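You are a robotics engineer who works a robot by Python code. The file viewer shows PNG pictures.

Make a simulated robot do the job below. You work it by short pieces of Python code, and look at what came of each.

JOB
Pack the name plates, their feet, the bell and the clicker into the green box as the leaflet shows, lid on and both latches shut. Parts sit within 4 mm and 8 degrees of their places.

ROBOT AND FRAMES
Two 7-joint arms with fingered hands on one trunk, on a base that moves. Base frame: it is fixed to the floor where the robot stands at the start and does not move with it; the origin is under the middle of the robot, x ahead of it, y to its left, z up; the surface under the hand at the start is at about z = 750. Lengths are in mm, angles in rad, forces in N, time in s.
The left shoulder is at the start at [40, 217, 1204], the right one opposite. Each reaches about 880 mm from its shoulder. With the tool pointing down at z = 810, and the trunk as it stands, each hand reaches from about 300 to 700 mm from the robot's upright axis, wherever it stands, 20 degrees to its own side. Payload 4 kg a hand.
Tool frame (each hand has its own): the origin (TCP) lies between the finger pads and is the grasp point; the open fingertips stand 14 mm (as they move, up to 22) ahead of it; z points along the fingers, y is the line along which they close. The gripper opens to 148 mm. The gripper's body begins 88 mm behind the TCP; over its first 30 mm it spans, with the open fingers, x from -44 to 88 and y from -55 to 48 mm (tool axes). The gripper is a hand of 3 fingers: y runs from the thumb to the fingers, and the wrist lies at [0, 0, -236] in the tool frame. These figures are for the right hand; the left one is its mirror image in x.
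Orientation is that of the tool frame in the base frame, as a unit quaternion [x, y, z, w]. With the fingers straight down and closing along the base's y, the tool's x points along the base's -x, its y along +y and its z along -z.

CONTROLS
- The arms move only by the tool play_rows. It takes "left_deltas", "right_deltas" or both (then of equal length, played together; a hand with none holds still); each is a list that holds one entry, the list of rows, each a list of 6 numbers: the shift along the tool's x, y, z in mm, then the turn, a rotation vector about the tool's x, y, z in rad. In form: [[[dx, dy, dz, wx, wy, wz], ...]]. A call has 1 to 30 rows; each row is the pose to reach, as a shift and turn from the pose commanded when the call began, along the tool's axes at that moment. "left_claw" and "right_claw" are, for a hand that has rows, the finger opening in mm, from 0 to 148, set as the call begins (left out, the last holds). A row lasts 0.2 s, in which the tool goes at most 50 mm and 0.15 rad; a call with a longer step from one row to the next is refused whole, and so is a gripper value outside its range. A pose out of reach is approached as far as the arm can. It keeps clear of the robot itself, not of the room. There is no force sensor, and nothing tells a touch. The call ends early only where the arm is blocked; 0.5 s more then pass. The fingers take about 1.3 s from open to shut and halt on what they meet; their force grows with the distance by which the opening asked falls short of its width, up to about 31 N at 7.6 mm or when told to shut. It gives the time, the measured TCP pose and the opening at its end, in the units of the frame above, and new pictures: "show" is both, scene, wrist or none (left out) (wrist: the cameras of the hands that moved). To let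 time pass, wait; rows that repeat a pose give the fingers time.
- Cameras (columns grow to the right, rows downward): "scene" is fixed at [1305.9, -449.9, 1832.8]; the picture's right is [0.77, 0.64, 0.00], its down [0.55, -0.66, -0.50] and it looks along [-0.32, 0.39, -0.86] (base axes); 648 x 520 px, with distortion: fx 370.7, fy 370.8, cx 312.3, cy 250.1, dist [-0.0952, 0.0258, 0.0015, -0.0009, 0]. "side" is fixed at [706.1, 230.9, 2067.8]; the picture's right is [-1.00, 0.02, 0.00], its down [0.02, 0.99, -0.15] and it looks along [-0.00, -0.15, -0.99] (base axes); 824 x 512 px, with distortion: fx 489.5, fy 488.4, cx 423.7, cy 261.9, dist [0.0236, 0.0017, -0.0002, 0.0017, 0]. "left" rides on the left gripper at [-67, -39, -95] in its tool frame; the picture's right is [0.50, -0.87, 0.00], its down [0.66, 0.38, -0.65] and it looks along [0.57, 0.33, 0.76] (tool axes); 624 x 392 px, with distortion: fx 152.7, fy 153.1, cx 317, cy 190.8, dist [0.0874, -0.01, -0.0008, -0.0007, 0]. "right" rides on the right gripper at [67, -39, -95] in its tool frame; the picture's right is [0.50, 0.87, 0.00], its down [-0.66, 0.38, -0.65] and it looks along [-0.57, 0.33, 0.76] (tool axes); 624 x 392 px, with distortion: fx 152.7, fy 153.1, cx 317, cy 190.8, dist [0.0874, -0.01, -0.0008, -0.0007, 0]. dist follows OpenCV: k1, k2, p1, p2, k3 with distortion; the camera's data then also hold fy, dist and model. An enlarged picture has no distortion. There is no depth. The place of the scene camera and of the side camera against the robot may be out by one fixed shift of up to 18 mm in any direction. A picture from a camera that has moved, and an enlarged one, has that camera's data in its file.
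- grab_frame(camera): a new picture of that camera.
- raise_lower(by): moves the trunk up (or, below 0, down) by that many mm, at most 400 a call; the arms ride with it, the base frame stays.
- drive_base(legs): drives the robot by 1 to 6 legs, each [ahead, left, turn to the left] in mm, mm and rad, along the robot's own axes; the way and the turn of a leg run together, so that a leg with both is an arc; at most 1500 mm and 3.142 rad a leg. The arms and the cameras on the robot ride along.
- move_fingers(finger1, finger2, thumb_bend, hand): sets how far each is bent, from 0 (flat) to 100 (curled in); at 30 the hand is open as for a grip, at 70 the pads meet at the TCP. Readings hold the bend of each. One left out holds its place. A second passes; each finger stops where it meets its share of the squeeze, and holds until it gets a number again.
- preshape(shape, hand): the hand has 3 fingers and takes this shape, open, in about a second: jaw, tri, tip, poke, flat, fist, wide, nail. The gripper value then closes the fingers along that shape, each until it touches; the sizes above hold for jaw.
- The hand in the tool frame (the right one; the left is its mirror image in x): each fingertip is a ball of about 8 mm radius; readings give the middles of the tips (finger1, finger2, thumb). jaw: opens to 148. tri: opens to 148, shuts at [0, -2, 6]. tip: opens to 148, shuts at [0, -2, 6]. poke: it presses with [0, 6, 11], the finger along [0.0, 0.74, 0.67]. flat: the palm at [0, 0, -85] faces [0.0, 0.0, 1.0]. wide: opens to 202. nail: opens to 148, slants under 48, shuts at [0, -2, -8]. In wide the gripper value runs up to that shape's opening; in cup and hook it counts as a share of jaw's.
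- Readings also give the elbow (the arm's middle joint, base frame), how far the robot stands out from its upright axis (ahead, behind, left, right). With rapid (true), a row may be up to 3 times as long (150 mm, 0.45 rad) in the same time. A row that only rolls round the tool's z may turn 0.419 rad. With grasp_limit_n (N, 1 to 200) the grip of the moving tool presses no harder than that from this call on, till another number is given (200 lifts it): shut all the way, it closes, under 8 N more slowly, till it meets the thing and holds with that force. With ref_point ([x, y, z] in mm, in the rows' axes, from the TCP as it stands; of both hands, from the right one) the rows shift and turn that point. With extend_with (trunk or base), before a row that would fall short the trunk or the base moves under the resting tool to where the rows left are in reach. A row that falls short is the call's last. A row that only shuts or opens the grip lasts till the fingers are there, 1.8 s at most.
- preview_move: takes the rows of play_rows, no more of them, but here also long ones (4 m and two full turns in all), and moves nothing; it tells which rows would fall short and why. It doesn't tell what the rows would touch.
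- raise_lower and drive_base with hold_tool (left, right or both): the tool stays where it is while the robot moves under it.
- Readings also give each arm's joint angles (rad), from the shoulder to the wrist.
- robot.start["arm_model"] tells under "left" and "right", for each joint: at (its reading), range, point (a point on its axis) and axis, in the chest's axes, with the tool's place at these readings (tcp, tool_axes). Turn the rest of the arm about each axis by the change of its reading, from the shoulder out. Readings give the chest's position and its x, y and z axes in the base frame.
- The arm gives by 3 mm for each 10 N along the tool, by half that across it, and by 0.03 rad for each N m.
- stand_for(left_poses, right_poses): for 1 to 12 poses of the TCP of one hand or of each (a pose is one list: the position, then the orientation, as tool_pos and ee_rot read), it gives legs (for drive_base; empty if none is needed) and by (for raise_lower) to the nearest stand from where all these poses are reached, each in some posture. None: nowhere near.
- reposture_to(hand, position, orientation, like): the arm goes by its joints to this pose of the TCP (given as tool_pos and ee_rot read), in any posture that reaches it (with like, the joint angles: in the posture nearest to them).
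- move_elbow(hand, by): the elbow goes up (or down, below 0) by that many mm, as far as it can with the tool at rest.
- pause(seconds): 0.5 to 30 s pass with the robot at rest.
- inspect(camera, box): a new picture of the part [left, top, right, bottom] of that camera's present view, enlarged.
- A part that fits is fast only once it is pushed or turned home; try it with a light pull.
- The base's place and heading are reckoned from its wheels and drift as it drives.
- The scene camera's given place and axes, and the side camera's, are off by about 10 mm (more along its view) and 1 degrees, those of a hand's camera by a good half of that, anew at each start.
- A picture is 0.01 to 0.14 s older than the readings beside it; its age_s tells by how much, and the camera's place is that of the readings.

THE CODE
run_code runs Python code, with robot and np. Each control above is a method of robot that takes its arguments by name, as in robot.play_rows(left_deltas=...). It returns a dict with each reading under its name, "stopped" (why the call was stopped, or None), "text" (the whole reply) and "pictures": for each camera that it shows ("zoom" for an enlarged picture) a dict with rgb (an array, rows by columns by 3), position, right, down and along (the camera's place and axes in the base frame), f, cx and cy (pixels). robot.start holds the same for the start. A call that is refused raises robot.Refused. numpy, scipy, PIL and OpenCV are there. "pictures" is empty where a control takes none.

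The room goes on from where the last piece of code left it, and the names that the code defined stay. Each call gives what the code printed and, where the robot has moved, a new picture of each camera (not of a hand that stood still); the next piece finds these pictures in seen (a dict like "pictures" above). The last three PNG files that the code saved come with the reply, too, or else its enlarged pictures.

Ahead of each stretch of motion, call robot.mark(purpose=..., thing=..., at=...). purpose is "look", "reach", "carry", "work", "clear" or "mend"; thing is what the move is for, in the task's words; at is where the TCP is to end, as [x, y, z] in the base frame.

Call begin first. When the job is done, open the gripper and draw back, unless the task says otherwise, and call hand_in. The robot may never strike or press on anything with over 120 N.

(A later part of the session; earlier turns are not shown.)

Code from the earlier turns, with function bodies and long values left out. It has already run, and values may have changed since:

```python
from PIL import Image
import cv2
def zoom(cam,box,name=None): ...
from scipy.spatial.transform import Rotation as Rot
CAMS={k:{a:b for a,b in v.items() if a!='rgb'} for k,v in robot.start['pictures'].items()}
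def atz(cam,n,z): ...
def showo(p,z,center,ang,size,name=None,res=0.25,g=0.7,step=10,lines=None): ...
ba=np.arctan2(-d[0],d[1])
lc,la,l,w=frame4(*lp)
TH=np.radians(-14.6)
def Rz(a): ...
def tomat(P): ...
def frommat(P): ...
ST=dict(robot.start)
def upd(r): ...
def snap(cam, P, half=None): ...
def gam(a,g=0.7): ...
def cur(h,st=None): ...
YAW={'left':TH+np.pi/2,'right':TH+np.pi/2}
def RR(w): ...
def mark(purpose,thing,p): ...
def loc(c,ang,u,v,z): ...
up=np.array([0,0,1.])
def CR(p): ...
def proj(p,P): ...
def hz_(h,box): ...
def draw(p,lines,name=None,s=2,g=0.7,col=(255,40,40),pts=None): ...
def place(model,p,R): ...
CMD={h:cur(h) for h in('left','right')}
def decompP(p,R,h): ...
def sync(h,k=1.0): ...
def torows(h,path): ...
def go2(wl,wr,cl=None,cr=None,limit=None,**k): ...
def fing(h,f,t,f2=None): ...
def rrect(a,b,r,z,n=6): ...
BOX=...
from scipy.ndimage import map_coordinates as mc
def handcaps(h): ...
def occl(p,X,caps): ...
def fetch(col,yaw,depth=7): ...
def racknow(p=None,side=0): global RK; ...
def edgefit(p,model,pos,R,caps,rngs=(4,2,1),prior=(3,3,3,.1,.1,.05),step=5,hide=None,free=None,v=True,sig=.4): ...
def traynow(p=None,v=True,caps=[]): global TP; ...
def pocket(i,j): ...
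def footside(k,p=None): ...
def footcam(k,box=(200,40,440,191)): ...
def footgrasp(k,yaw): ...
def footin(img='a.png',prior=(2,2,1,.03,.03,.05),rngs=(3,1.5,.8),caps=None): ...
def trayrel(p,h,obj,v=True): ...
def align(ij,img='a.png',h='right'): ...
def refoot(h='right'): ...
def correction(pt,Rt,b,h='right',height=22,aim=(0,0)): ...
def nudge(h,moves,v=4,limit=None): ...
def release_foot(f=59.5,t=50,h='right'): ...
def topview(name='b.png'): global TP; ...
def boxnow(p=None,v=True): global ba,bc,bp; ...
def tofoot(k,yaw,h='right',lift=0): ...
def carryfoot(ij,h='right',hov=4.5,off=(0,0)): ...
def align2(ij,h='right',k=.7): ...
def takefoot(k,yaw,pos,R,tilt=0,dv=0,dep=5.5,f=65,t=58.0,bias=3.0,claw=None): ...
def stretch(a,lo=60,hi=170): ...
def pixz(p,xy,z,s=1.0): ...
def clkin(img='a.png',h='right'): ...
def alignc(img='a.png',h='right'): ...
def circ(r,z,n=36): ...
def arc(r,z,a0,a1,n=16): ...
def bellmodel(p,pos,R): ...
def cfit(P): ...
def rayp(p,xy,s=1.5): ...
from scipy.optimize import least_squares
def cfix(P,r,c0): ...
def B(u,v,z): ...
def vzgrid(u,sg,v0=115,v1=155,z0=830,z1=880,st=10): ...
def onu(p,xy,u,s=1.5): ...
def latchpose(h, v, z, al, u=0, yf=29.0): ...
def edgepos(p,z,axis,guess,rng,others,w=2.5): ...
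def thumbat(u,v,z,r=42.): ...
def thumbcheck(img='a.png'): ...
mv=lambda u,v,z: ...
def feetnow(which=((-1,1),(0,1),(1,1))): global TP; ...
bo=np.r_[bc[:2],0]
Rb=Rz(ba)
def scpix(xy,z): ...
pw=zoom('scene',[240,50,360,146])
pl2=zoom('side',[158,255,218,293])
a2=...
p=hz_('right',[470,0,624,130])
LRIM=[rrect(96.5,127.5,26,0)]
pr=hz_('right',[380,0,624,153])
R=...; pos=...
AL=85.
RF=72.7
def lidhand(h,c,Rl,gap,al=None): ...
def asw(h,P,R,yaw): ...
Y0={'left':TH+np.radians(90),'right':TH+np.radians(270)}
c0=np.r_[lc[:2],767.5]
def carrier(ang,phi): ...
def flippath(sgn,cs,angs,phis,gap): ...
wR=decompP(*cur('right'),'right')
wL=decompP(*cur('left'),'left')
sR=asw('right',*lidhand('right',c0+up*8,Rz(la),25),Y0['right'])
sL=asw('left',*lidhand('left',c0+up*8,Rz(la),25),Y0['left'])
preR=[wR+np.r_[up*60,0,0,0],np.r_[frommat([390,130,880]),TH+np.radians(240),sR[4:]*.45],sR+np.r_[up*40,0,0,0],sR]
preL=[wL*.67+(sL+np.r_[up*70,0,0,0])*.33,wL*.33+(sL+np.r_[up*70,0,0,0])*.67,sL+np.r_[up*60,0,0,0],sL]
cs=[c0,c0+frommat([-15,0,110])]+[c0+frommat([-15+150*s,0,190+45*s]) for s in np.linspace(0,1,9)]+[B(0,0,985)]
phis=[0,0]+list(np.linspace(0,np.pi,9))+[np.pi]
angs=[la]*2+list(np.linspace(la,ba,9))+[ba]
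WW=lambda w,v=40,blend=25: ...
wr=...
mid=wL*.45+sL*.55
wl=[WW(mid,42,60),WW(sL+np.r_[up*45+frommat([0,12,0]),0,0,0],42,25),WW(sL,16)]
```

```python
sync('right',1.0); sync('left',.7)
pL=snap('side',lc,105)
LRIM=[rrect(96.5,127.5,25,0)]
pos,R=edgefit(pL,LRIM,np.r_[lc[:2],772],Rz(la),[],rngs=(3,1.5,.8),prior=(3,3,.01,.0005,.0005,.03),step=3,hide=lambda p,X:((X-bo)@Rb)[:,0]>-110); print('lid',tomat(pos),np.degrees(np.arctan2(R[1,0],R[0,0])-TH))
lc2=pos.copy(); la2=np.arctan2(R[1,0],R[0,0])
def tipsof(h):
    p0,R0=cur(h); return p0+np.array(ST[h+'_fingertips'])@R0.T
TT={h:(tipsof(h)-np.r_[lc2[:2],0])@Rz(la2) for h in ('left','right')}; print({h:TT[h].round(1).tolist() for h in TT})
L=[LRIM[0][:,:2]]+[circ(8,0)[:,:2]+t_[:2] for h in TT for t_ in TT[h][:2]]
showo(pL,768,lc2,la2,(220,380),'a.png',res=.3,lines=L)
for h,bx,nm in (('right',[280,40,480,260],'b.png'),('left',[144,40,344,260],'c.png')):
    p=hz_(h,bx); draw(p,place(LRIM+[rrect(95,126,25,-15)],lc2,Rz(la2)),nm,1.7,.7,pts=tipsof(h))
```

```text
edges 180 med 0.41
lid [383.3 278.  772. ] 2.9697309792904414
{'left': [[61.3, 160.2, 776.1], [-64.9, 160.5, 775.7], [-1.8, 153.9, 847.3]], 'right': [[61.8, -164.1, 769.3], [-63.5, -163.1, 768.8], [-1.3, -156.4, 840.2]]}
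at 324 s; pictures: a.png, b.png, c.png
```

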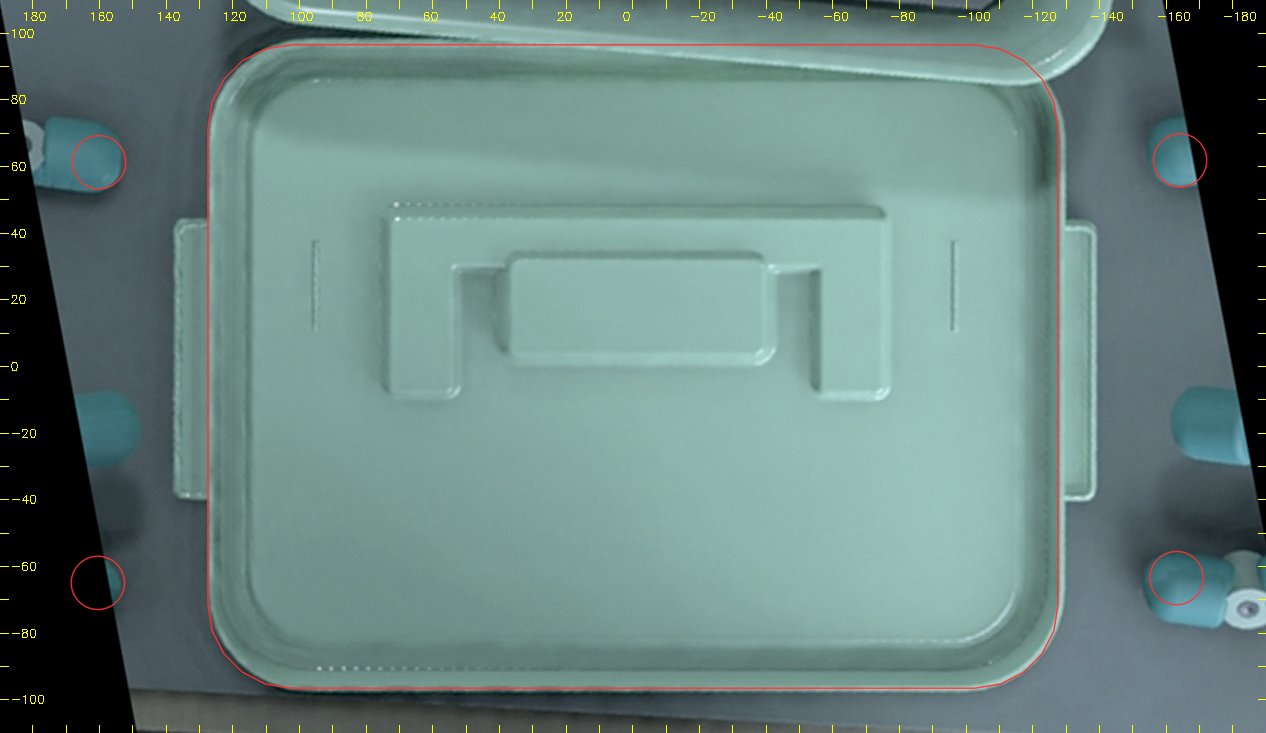

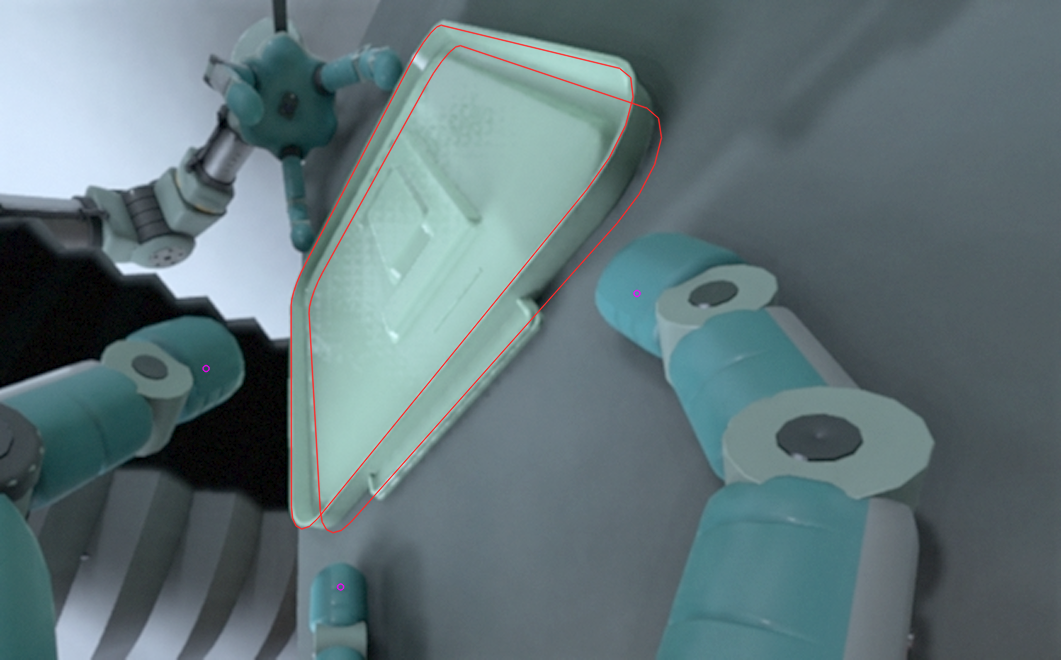

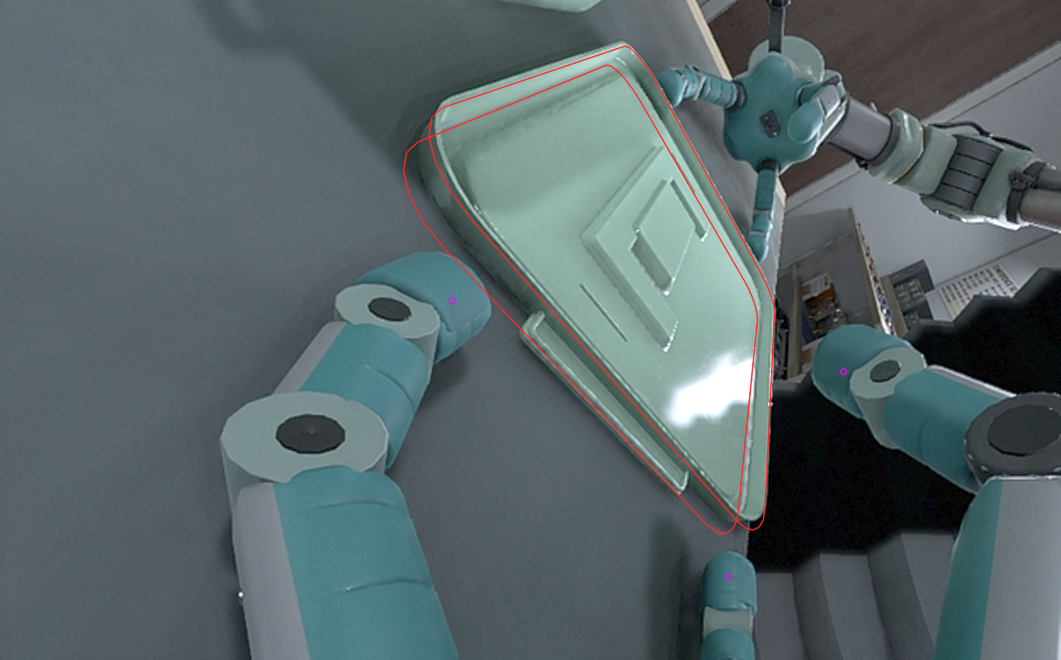

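```python
lcT=loc(lc2,la2,1.0,-1.1,768.); laT=la2; HL=128.3
def lidhand(h,c,Rl,gap,al=None,dz=0):
    al=np.radians(AL if al is None else al); sg=1 if h=='left' else -1
    z=np.array([0,-sg*np.sin(al),-np.cos(al)]); y=np.array([0,sg*np.cos(al),-np.sin(al)]); R=Rl@np.c_[np.cross(y,z),y,z]
    return c+Rl@[0,sg*(HL+8+gap),dz]-R@[0,36,5.3],R
wl=asw('left',*lidhand('left',lcT,Rz(laT),3,dz=1.5),Y0['left']); wr=asw('right',*lidhand('right',lcT,Rz(laT),3,dz=0),Y0['right'])
go2([WW(wl,10)],[WW(wr,10)],limit=200)
def lidlook(zr=772):
    print({h:((tipsof(h)-np.r_[lcT[:2],0])@Rz(laT))[:2].round(1).tolist() for h in ('left','right')}); print(ST['left_fingertips'],ST['right_fingertips'])
    ims=[]
    for h,bx in (('left',[150,60,290,170]),('right',[334,60,474,170])):
        p=hz_(h,bx); ims.append(draw(p,place([rrect(96.5,128.5,26,0)],np.r_[lcT[:2],zr],Rz(laT)),None,1.2,.7,pts=tipsof(h)))
    Image.fromarray(np.vstack(ims)).save('b.png')
    ims=[]
    for h,bx in (('left',[270,140,380,209]),('right',[244,140,354,209])):
        p=hz_(h,bx); ims.append(draw(p,place([rrect(96.5,128.5,26,0)],np.r_[lcT[:2],zr],Rz(laT)),None,1.2,.7,pts=tipsof(h)))
    Image.fromarray(np.vstack(ims)).save('c.png')
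    ps=snap('scene',loc(lcT,laT,0,-135,768),26); draw(ps,[],'a.png',1.5,.7,pts=tipsof('right'))
lidlook()
```

```text
left mat [377.7 418.3 805.6] yaw 92.93 tilt [-84.78, -4.13] open 80.4 q [0.0, 0.7, -0.4, 1.68, -1.33, 1.34, -2.09] t 325.7
  rows 3 err [ 0.7  0.1 -0.2] [-0.04, 0.17, 0.24]
right mat [392.4 136.4 804.2] yaw 272.74 tilt [85.1, 4.03] open 79.7 q [0.44, 0.95, -1.1, 1.51, -0.76, 1.26, -2.47] t 325.7
  rows 3 err [ 0.7  0.7 -0.1] [-0.23, 0.11, -0.41]
{'left': [[63.7, 138.9, 769.7], [-62.5, 139.5, 769.5]], 'right': [[62.6, -138.1, 767.4], [-64.2, -138.6, 767.6]]}
[[-63.1, 35.4, 5.6], [63.1, 36.0, 5.5], [0.0, -36.0, 5.6]] [[61.8, 36.4, 6.0], [-65.0, 36.3, 4.9], [-0.1, -36.4, 5.8]]
at 326 s; pictures: scene, right, left, side, b.png, c.png, a.png
```

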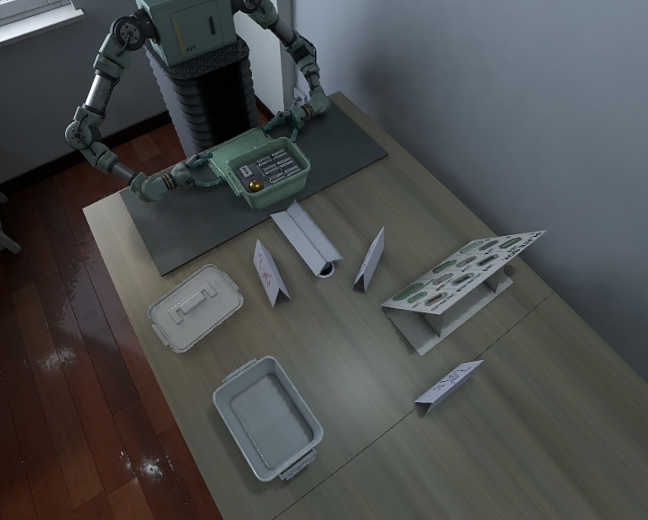

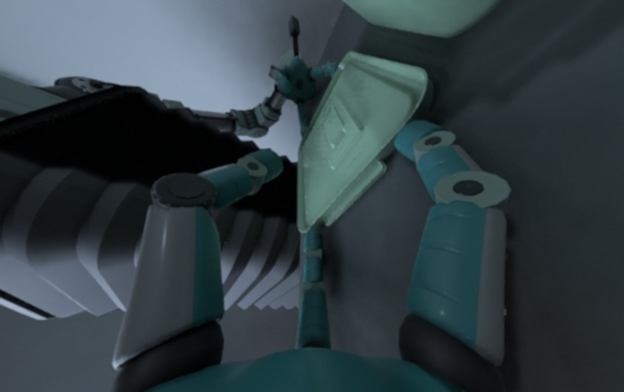

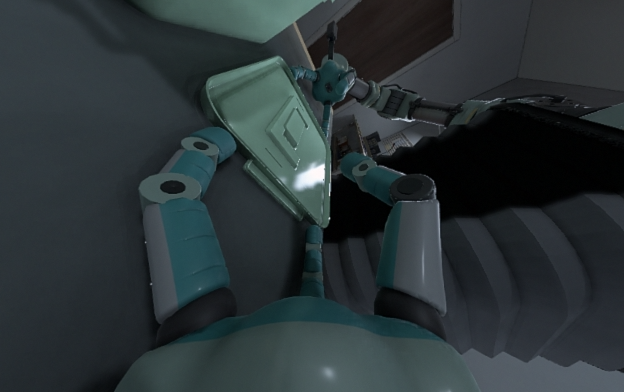

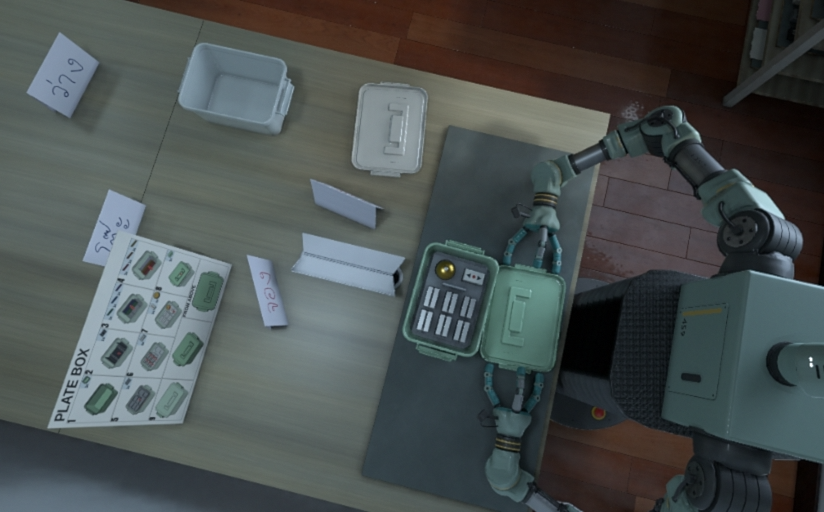

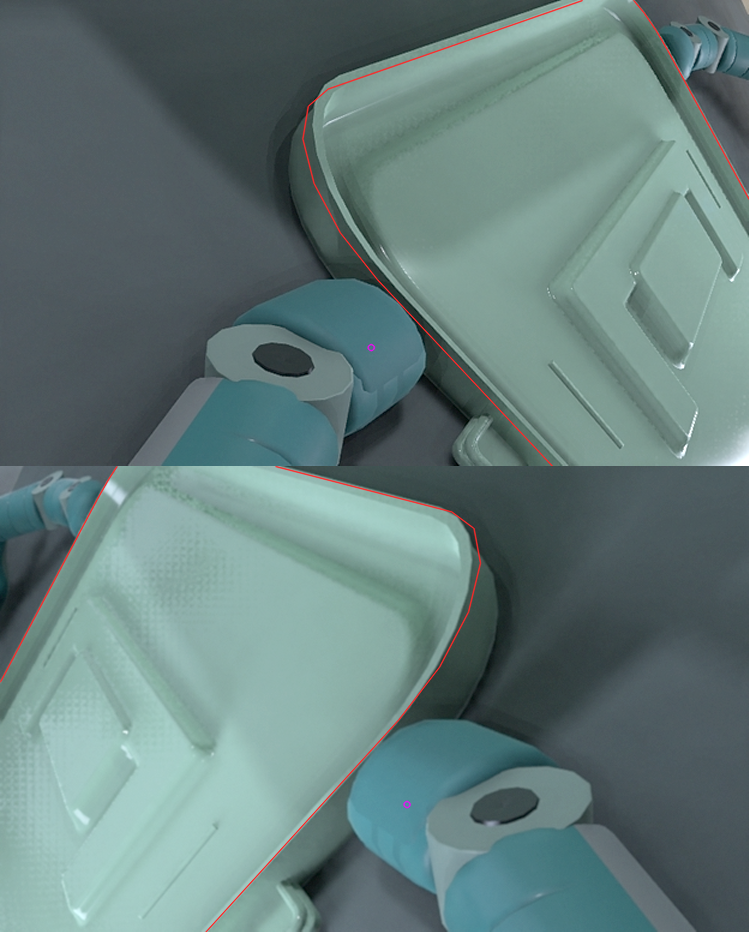

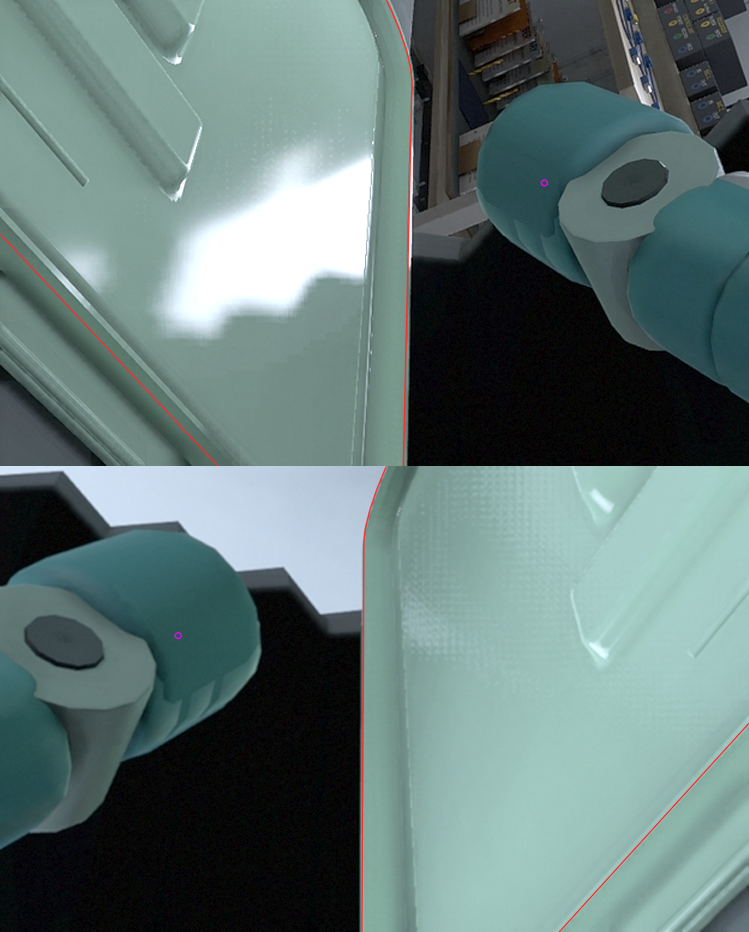

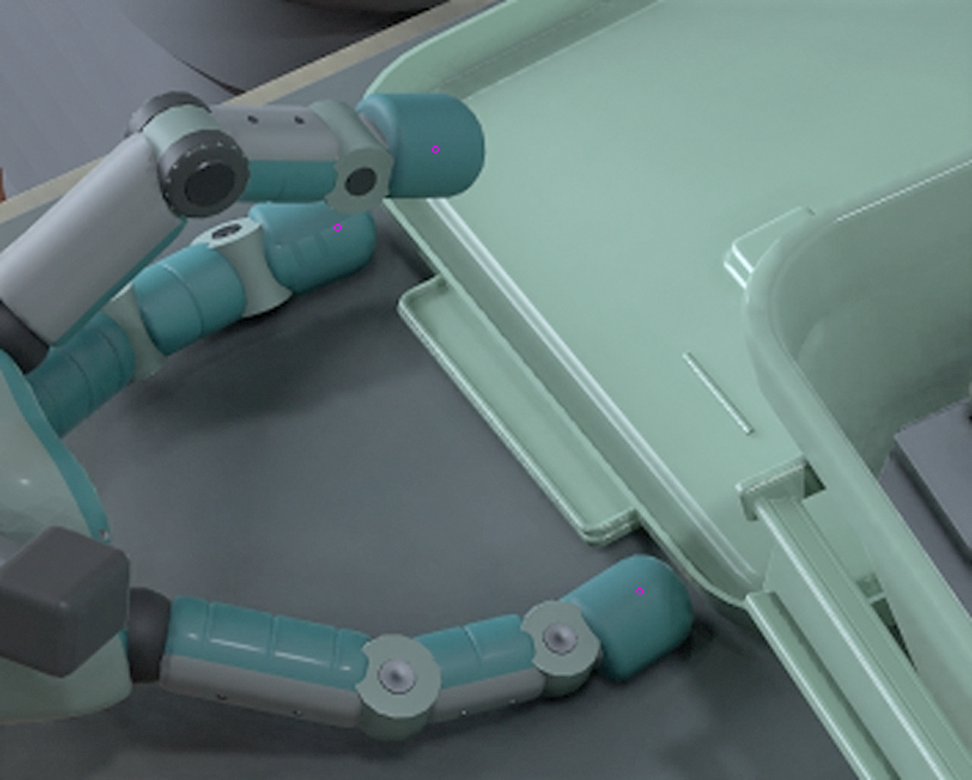

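```python
DZ={'left':1.2,'right':0.0}
def run2(paths,claws={}):
    # both hands along given rows, keeping the commanded pose as it is (the hands are loaded)
    n=len(paths['left'])
    for idx in np.array_split(np.arange(n),int(np.ceil(n/30))):
        r=upd(robot.play_rows(**{h+'_deltas':[torows(h,paths[h][idx])] for h in paths}))
        for h in paths:
            w=paths[h][idx[-1]]; YAW[h]=w[3]; CMD[h]=(w[:3].copy(),RR(w))
        E={h:(cur(h)[0]-CMD[h][0],Rot.from_matrix(cur(h)[1]@CMD[h][1].T).as_rotvec()) for h in paths}
        if r.get('stopped') or 'short' in r['text'] or max(np.linalg.norm(e[0]) for e in E.values())>14:
            print('SHORT',E,r['text'][-500:]); raise RuntimeError('short')
    for h in paths: print(h,'tcp',tomat(cur(h)[0]),'err',tomat(E[h][0]),tomat(np.degrees(E[h][1])),'tips',ST[h+'_fingertips'][:2])
    return r
def lidrows(states):
    out={}
    for h in ('left','right'):
        ws=[]; yw=YAW[h]
        for c,a,ph,gap in states:
            w=asw(h,*lidhand(h,c,carrier(a,ph),gap,dz=DZ[h]),yw); yw=w[3]; ws.append(w)
        out[h]=np.array(ws)
    return out
run2(lidrows([(lcT,laT,0,g_) for g_ in (1,-1.5,-4,-6,-7)]))
lidlook()
```

```text
left tcp [380.3 411.9 805.4] err [ 2.7  3.8 -0.1] [ 0.6 -0.1  0.3] tips [[-63.6, 36.4, 6.3], [65.1, 36.6, 6.2]]
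right tcp [390.9 141.  803.5] err [-0.3 -4.7 -0.8] [-1.  -0.2 -0.3] tips [[64.5, 36.0, 5.3], [-68.1, 34.8, 7.1]]
{'left': [[66.6, 132.7, 768.8], [-62.1, 132.1, 768.2]], 'right': [[64.1, -134.9, 767.3], [-68.5, -132.4, 767.9]]}
[[-63.6, 36.4, 6.3], [65.1, 36.6, 6.2], [0.0, -36.0, 5.6]] [[64.5, 36.0, 5.3], [-68.1, 34.8, 7.1], [-0.1, -36.4, 5.8]]
at 327 s; pictures: scene, right, left, side, b.png, c.png, a.png
```

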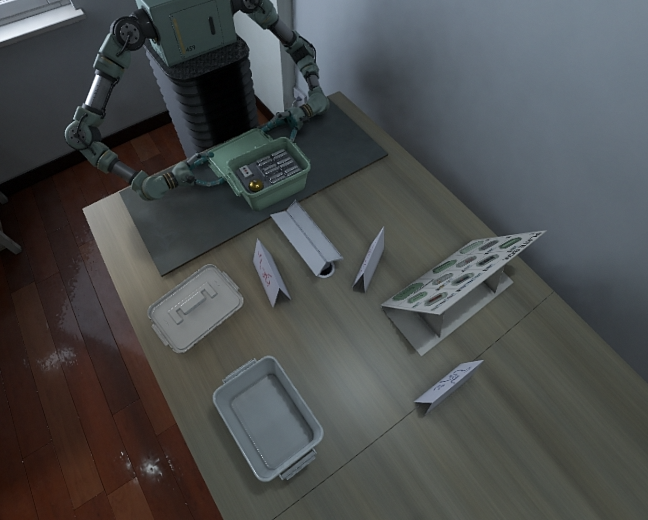

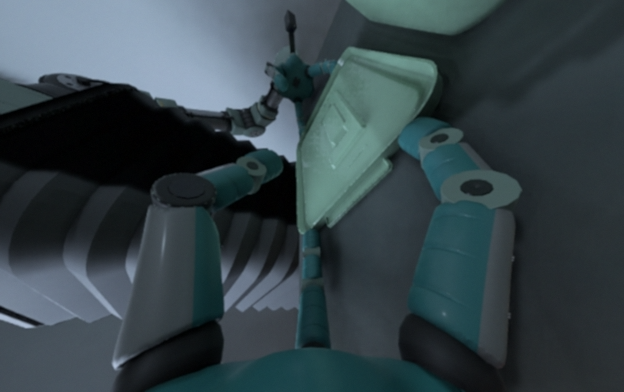

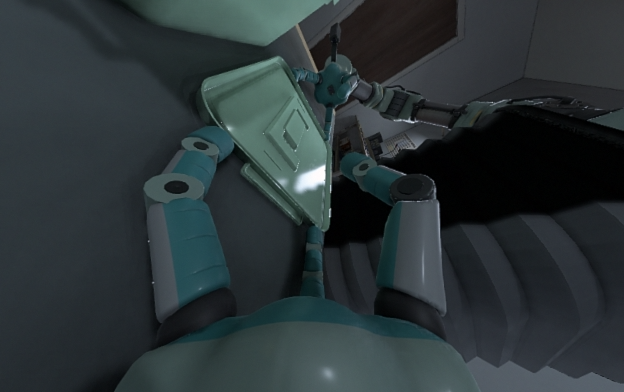

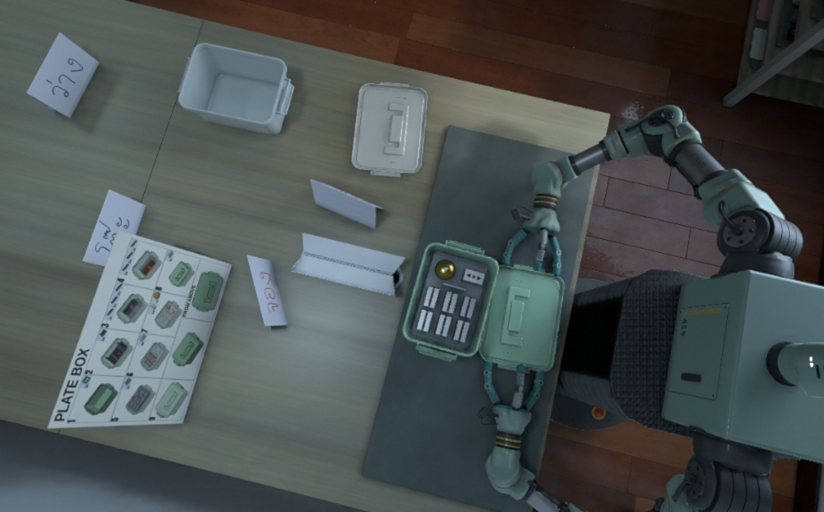

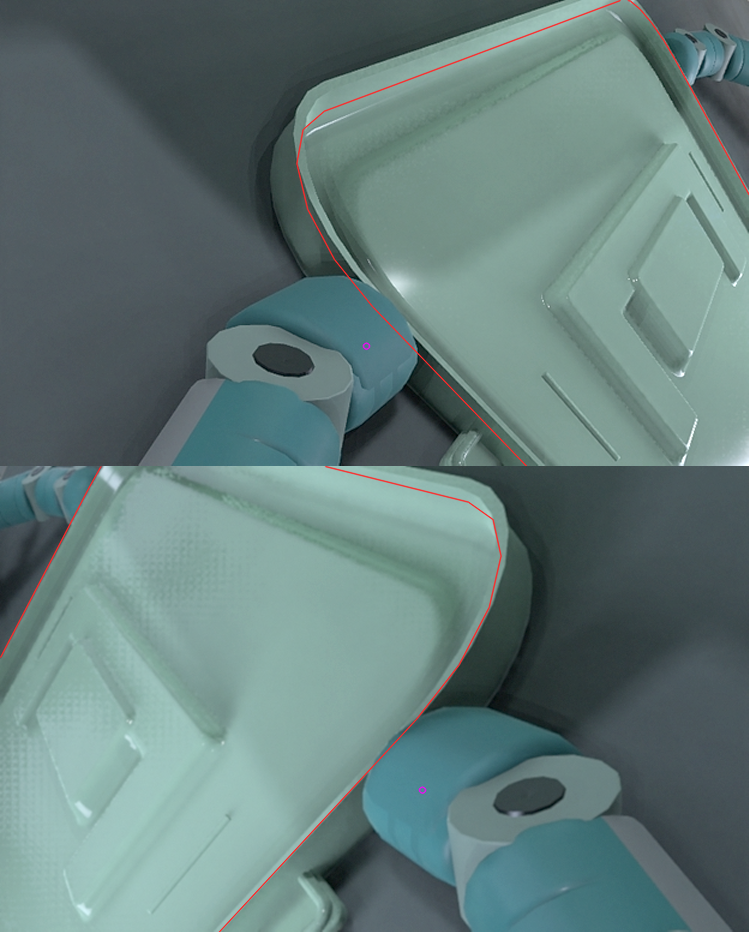

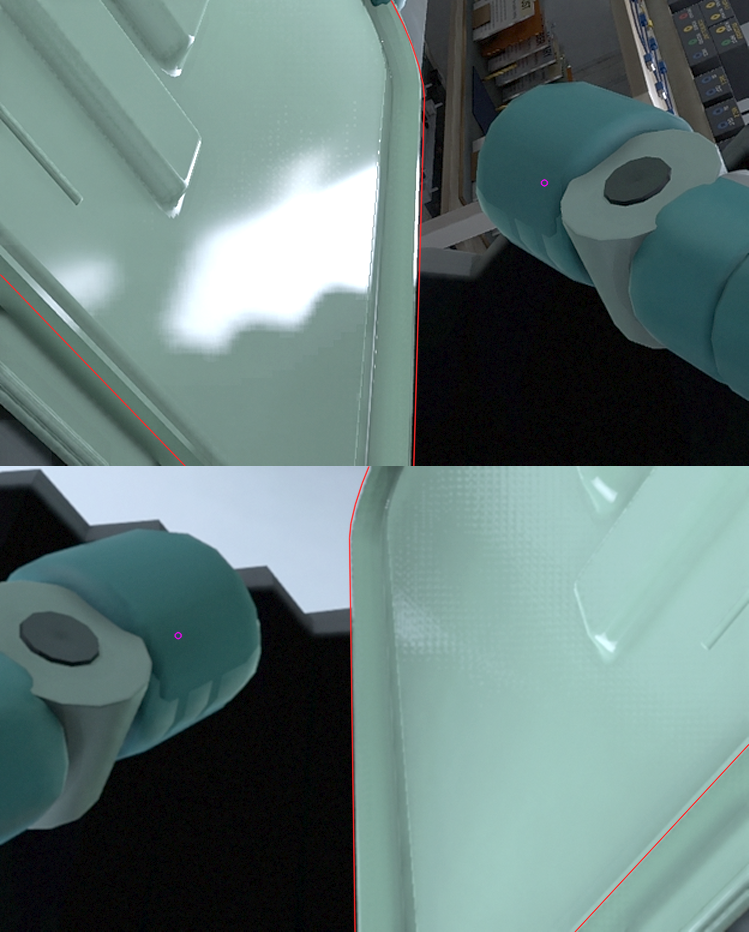

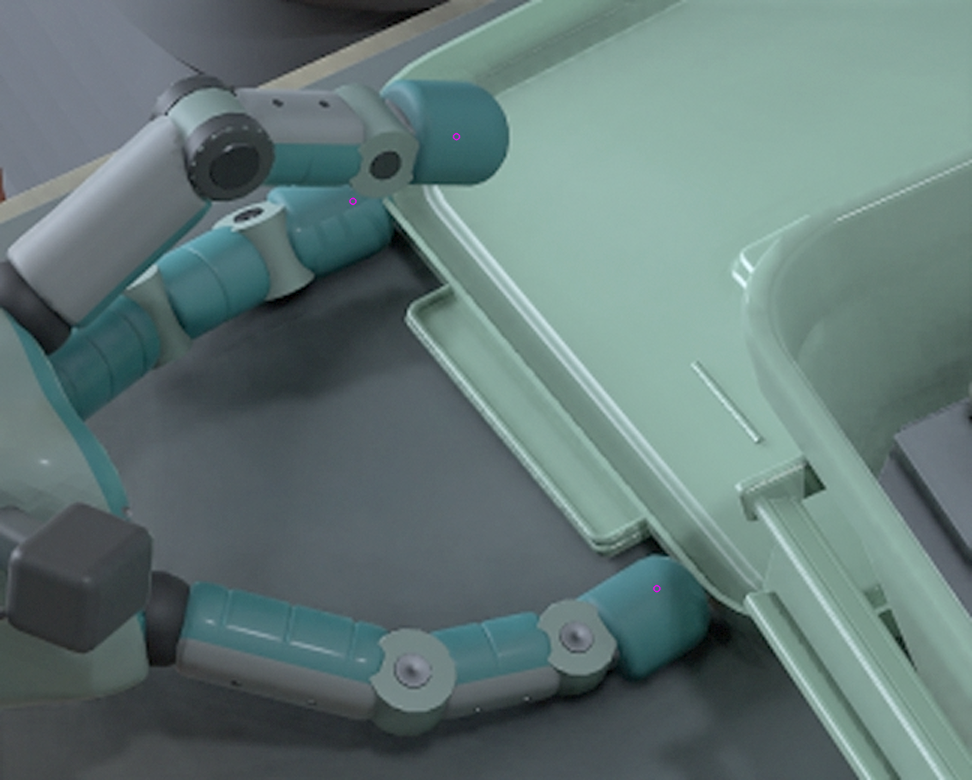

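```python
mark('carry','lid',B(0,0,880))
ss=[.08,.25,.5,.75,.92,1]
st=[(lcT+frommat([-17*s**1.5,0,20*s]),laT,0,-7) for s in ss]
run2(lidrows(st)); cN=st[-1][0]
def lidfit(c,ang,z,show=None,flip=False):
    p=snap('side',c,125)
    pos,R=edgefit(p,[rrect(96.5,128.5,26,0)],np.r_[c[:2],z],Rz(ang),handcaps('left')+handcaps('right'),rngs=(5,2.5,1.2,.8),prior=(4,4,.01,.0005,.0005,.03),step=3)
    a=np.arctan2(R[1,0],R[0,0]); print('lid from above',tomat(pos),np.degrees(a-TH).round(2))
    if show: showo(p,z,pos,a,(230,380),show,res=.32,lines=[rrect(96.5,128.5,26,0)[:,:2]])
    return pos,a
pos,a_=lidfit(cN+Rz(laT)@[3,0,0],laT,792,'a.png'); print('lid vs carrier',((pos-cN)@Rz(laT)).round(1).tolist())
def tiplook(nm='b.png'):
    ims=[]
    for h,bx,bx2 in (('left',[165,85,275,165],[280,195,350,255]),('right',[349,85,459,165],[278,195,348,255])):
        ims.append(np.hstack([draw(hz_(h,bx),[],None,1.0,.7),draw(hz_(h,bx2),[],None,1.0,.7)]) if True else 0)
    Image.fromarray(np.vstack(ims)).save(nm)
try: tiplook()
except Exception as ex: print(ex)
```

```text
left tcp [361.4 412.3 822.8] err [ 0.8  4.2 -2.7] [ 0.7 -0.1 -0.5] tips [[-69.3, 40.2, 2.9], [64.1, 42.5, 4.8]]
right tcp [373.8 143.1 821. ] err [-0.4 -2.6 -3.3] [-1.  -0.5  0.7] tips [[63.5, 39.2, 6.4], [-62.5, 37.1, 5.5]]
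edges 156 med 0.91
lid from above [367.9 279.7 792. ] 2.72
lid vs carrier [0.7, 2.7, 4.0]
at 329 s; pictures: scene, right, left, side, a.png, b.png
```

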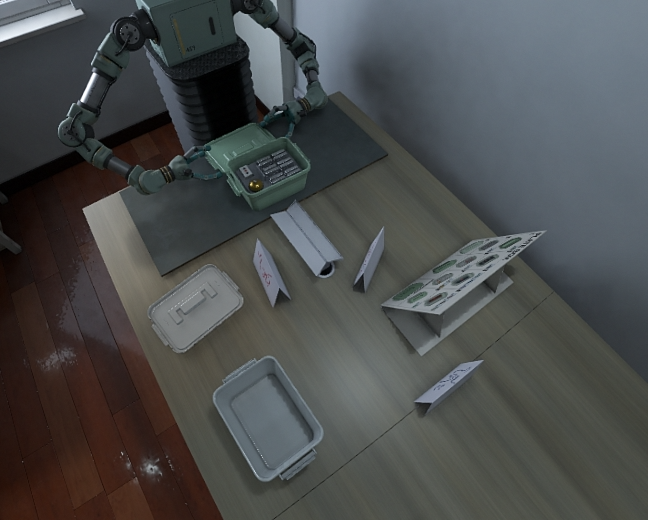

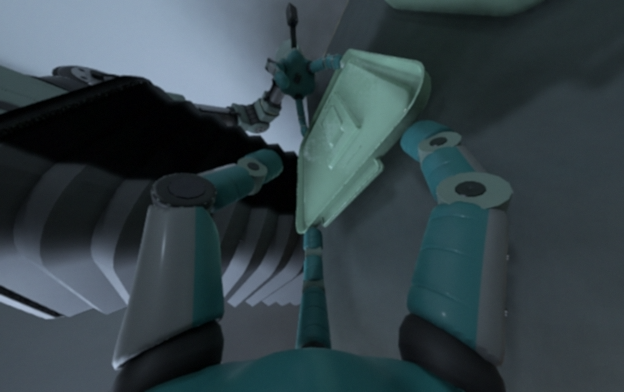

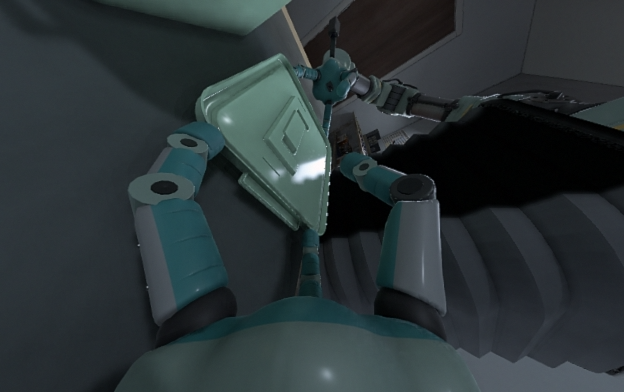

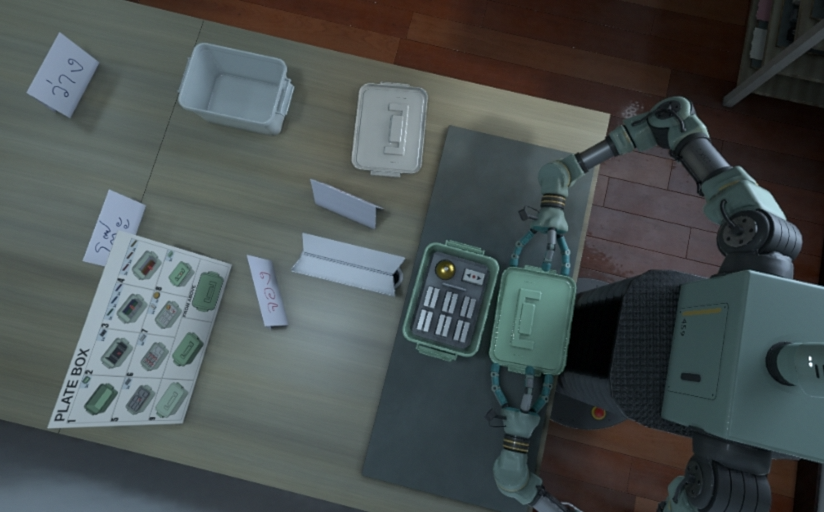

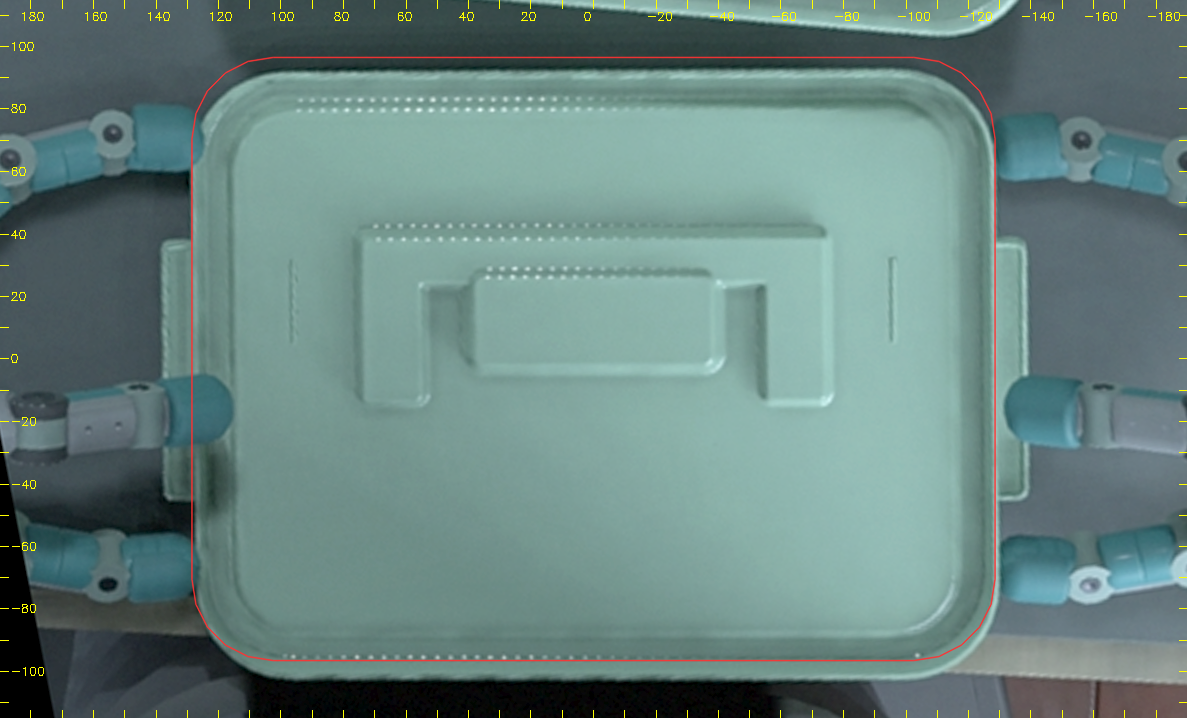

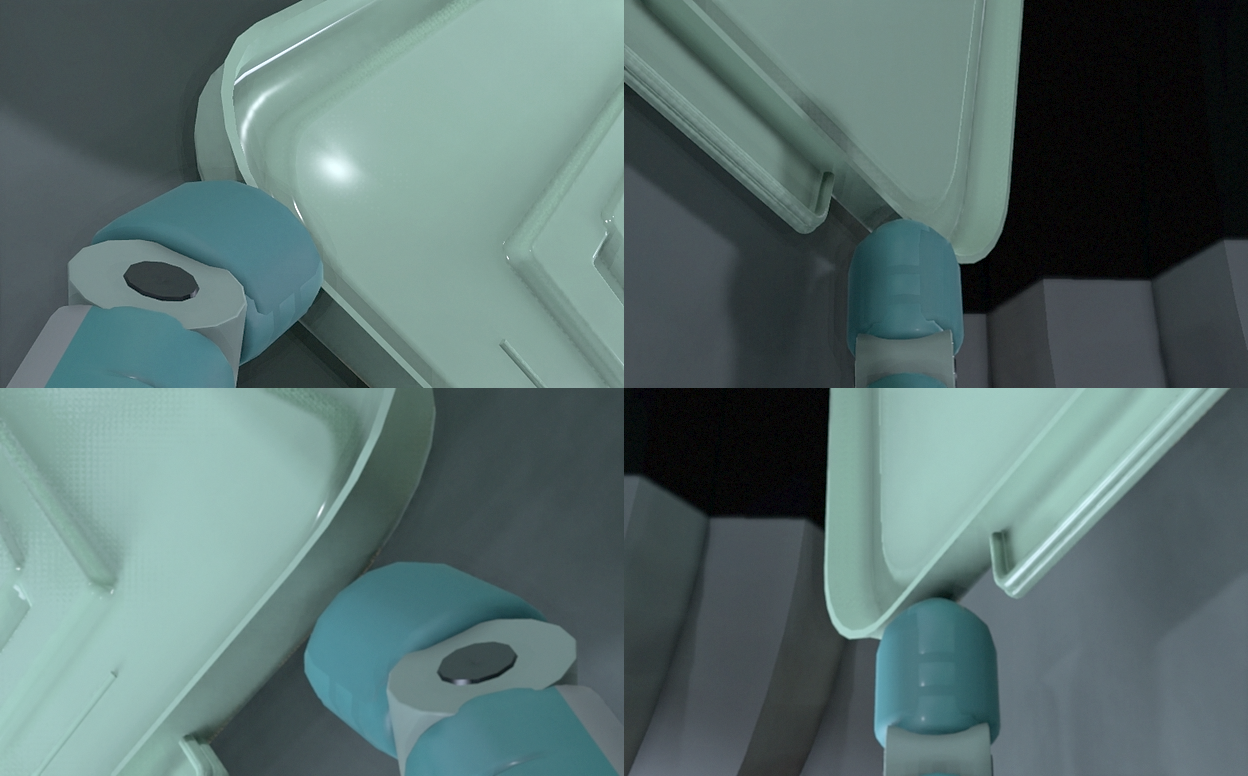

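```python
def multifit(ps_,model,pos,R,prior=(6,6,8,.06,.06,.04),rngs=(5,3,1.5,.8),step=4,hides=None,sig=.5):
    Mm=[];T=[]
    for L in model:
        for A,B_ in zip(L[:-1],L[1:]):
            d=np.linalg.norm(B_-A); n=max(1,int(d/step))
            for t_ in (np.arange(n)+.5)/n: Mm.append(A+(B_-A)*t_); T.append((B_-A)/d)
    Mm0,T=np.array(Mm),np.array(T); pos0,R0=pos.copy(),R.copy(); x=np.zeros(6); caps=handcaps('left')+handcaps('right')
    gs=[np.log(cv2.GaussianBlur(cv2.cvtColor(p['rgb'],cv2.COLOR_RGB2GRAY).astype(np.float32),(0,0),.8)+6) for p in ps_]
    for rng in rngs:
        data=[]
        for ip,(p,g) in enumerate(zip(ps_,gs)):
            H,W_=g.shape; X=pos+Mm0@R.T; ok=~occl(p,X,caps)
            if hides and hides[ip]: ok&=~hides[ip](p,X)
            q=proj(p,X); t_=proj(p,X+T@R.T)-q; n=np.stack([t_[:,1],-t_[:,0]],1); n/=np.linalg.norm(n,axis=1)[:,None]
            dep=(X-CR(p)[0])@CR(p)[1][:,2]; sc=p['f']/dep; e=[]
            for i in np.where(ok&(dep>20))[0]:
                r=max(2,rng*sc[i])
                if not(r+2<q[i,0]<W_-r-3 and r+2<q[i,1]<H-r-3): continue
                s_=np.arange(-r-.75,r+.76,.25); Pq=q[i]+s_[:,None]*n[i]; val=mc(g,[Pq[:,1],Pq[:,0]],order=1); d=np.abs(val[:-6]-val[6:])*np.exp(-.3*(s_[3:-3]/r)**2); k=d.argmax()
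                if d[k]>.04 and 0<k<len(d)-1: e.append((Mm0[i],q[i]+s_[k+3]*n[i],n[i],sc[i]))
            if e: data.append((p,)+tuple(np.array(a) for a in zip(*e)))
        def f(x):
            r=np.concatenate([((proj(p,pos0+R0@x[:3]+M@(R0@Rot.from_rotvec(x[3:]).as_matrix()).T)-Q)*N).sum(1)/S/sig for p,M,Q,N,S in data])
            return np.r_[np.sign(r)*np.sqrt(np.log1p(r*r)),x/np.array(prior)]
        x=least_squares(f,x,x_scale=[1,1,1,.01,.01,.01]).x; pos=pos0+R0@x[:3]; R=R0@Rot.from_rotvec(x[3:]).as_matrix()
    return pos,R
LR=[rrect(96.5,128.5,26,0)]
pS=snap('scene',cN,55); pT=snap('side',cN,125)
c1=cN+Rz(laT)@[-3,2,4]
draw(pS,place(LR,c1,Rz(laT)),'a.png',1.6,.7,pts=np.vstack([tipsof('left'),tipsof('right')]))
ims=[draw(hz_('right',[295,45,365,150]),[],None,1.4,.7),draw(hz_('left',[270,50,340,150]),[],None,1.4,.7)]
Image.fromarray(np.vstack(ims)).save('b.png')
ps=snap('scene',loc(cN,laT,0,-135,785),26); draw(ps,[],'c.png',1.5,.7,pts=tipsof('right'))
```

```text
at 329 s; pictures: a.png, b.png, c.png
```

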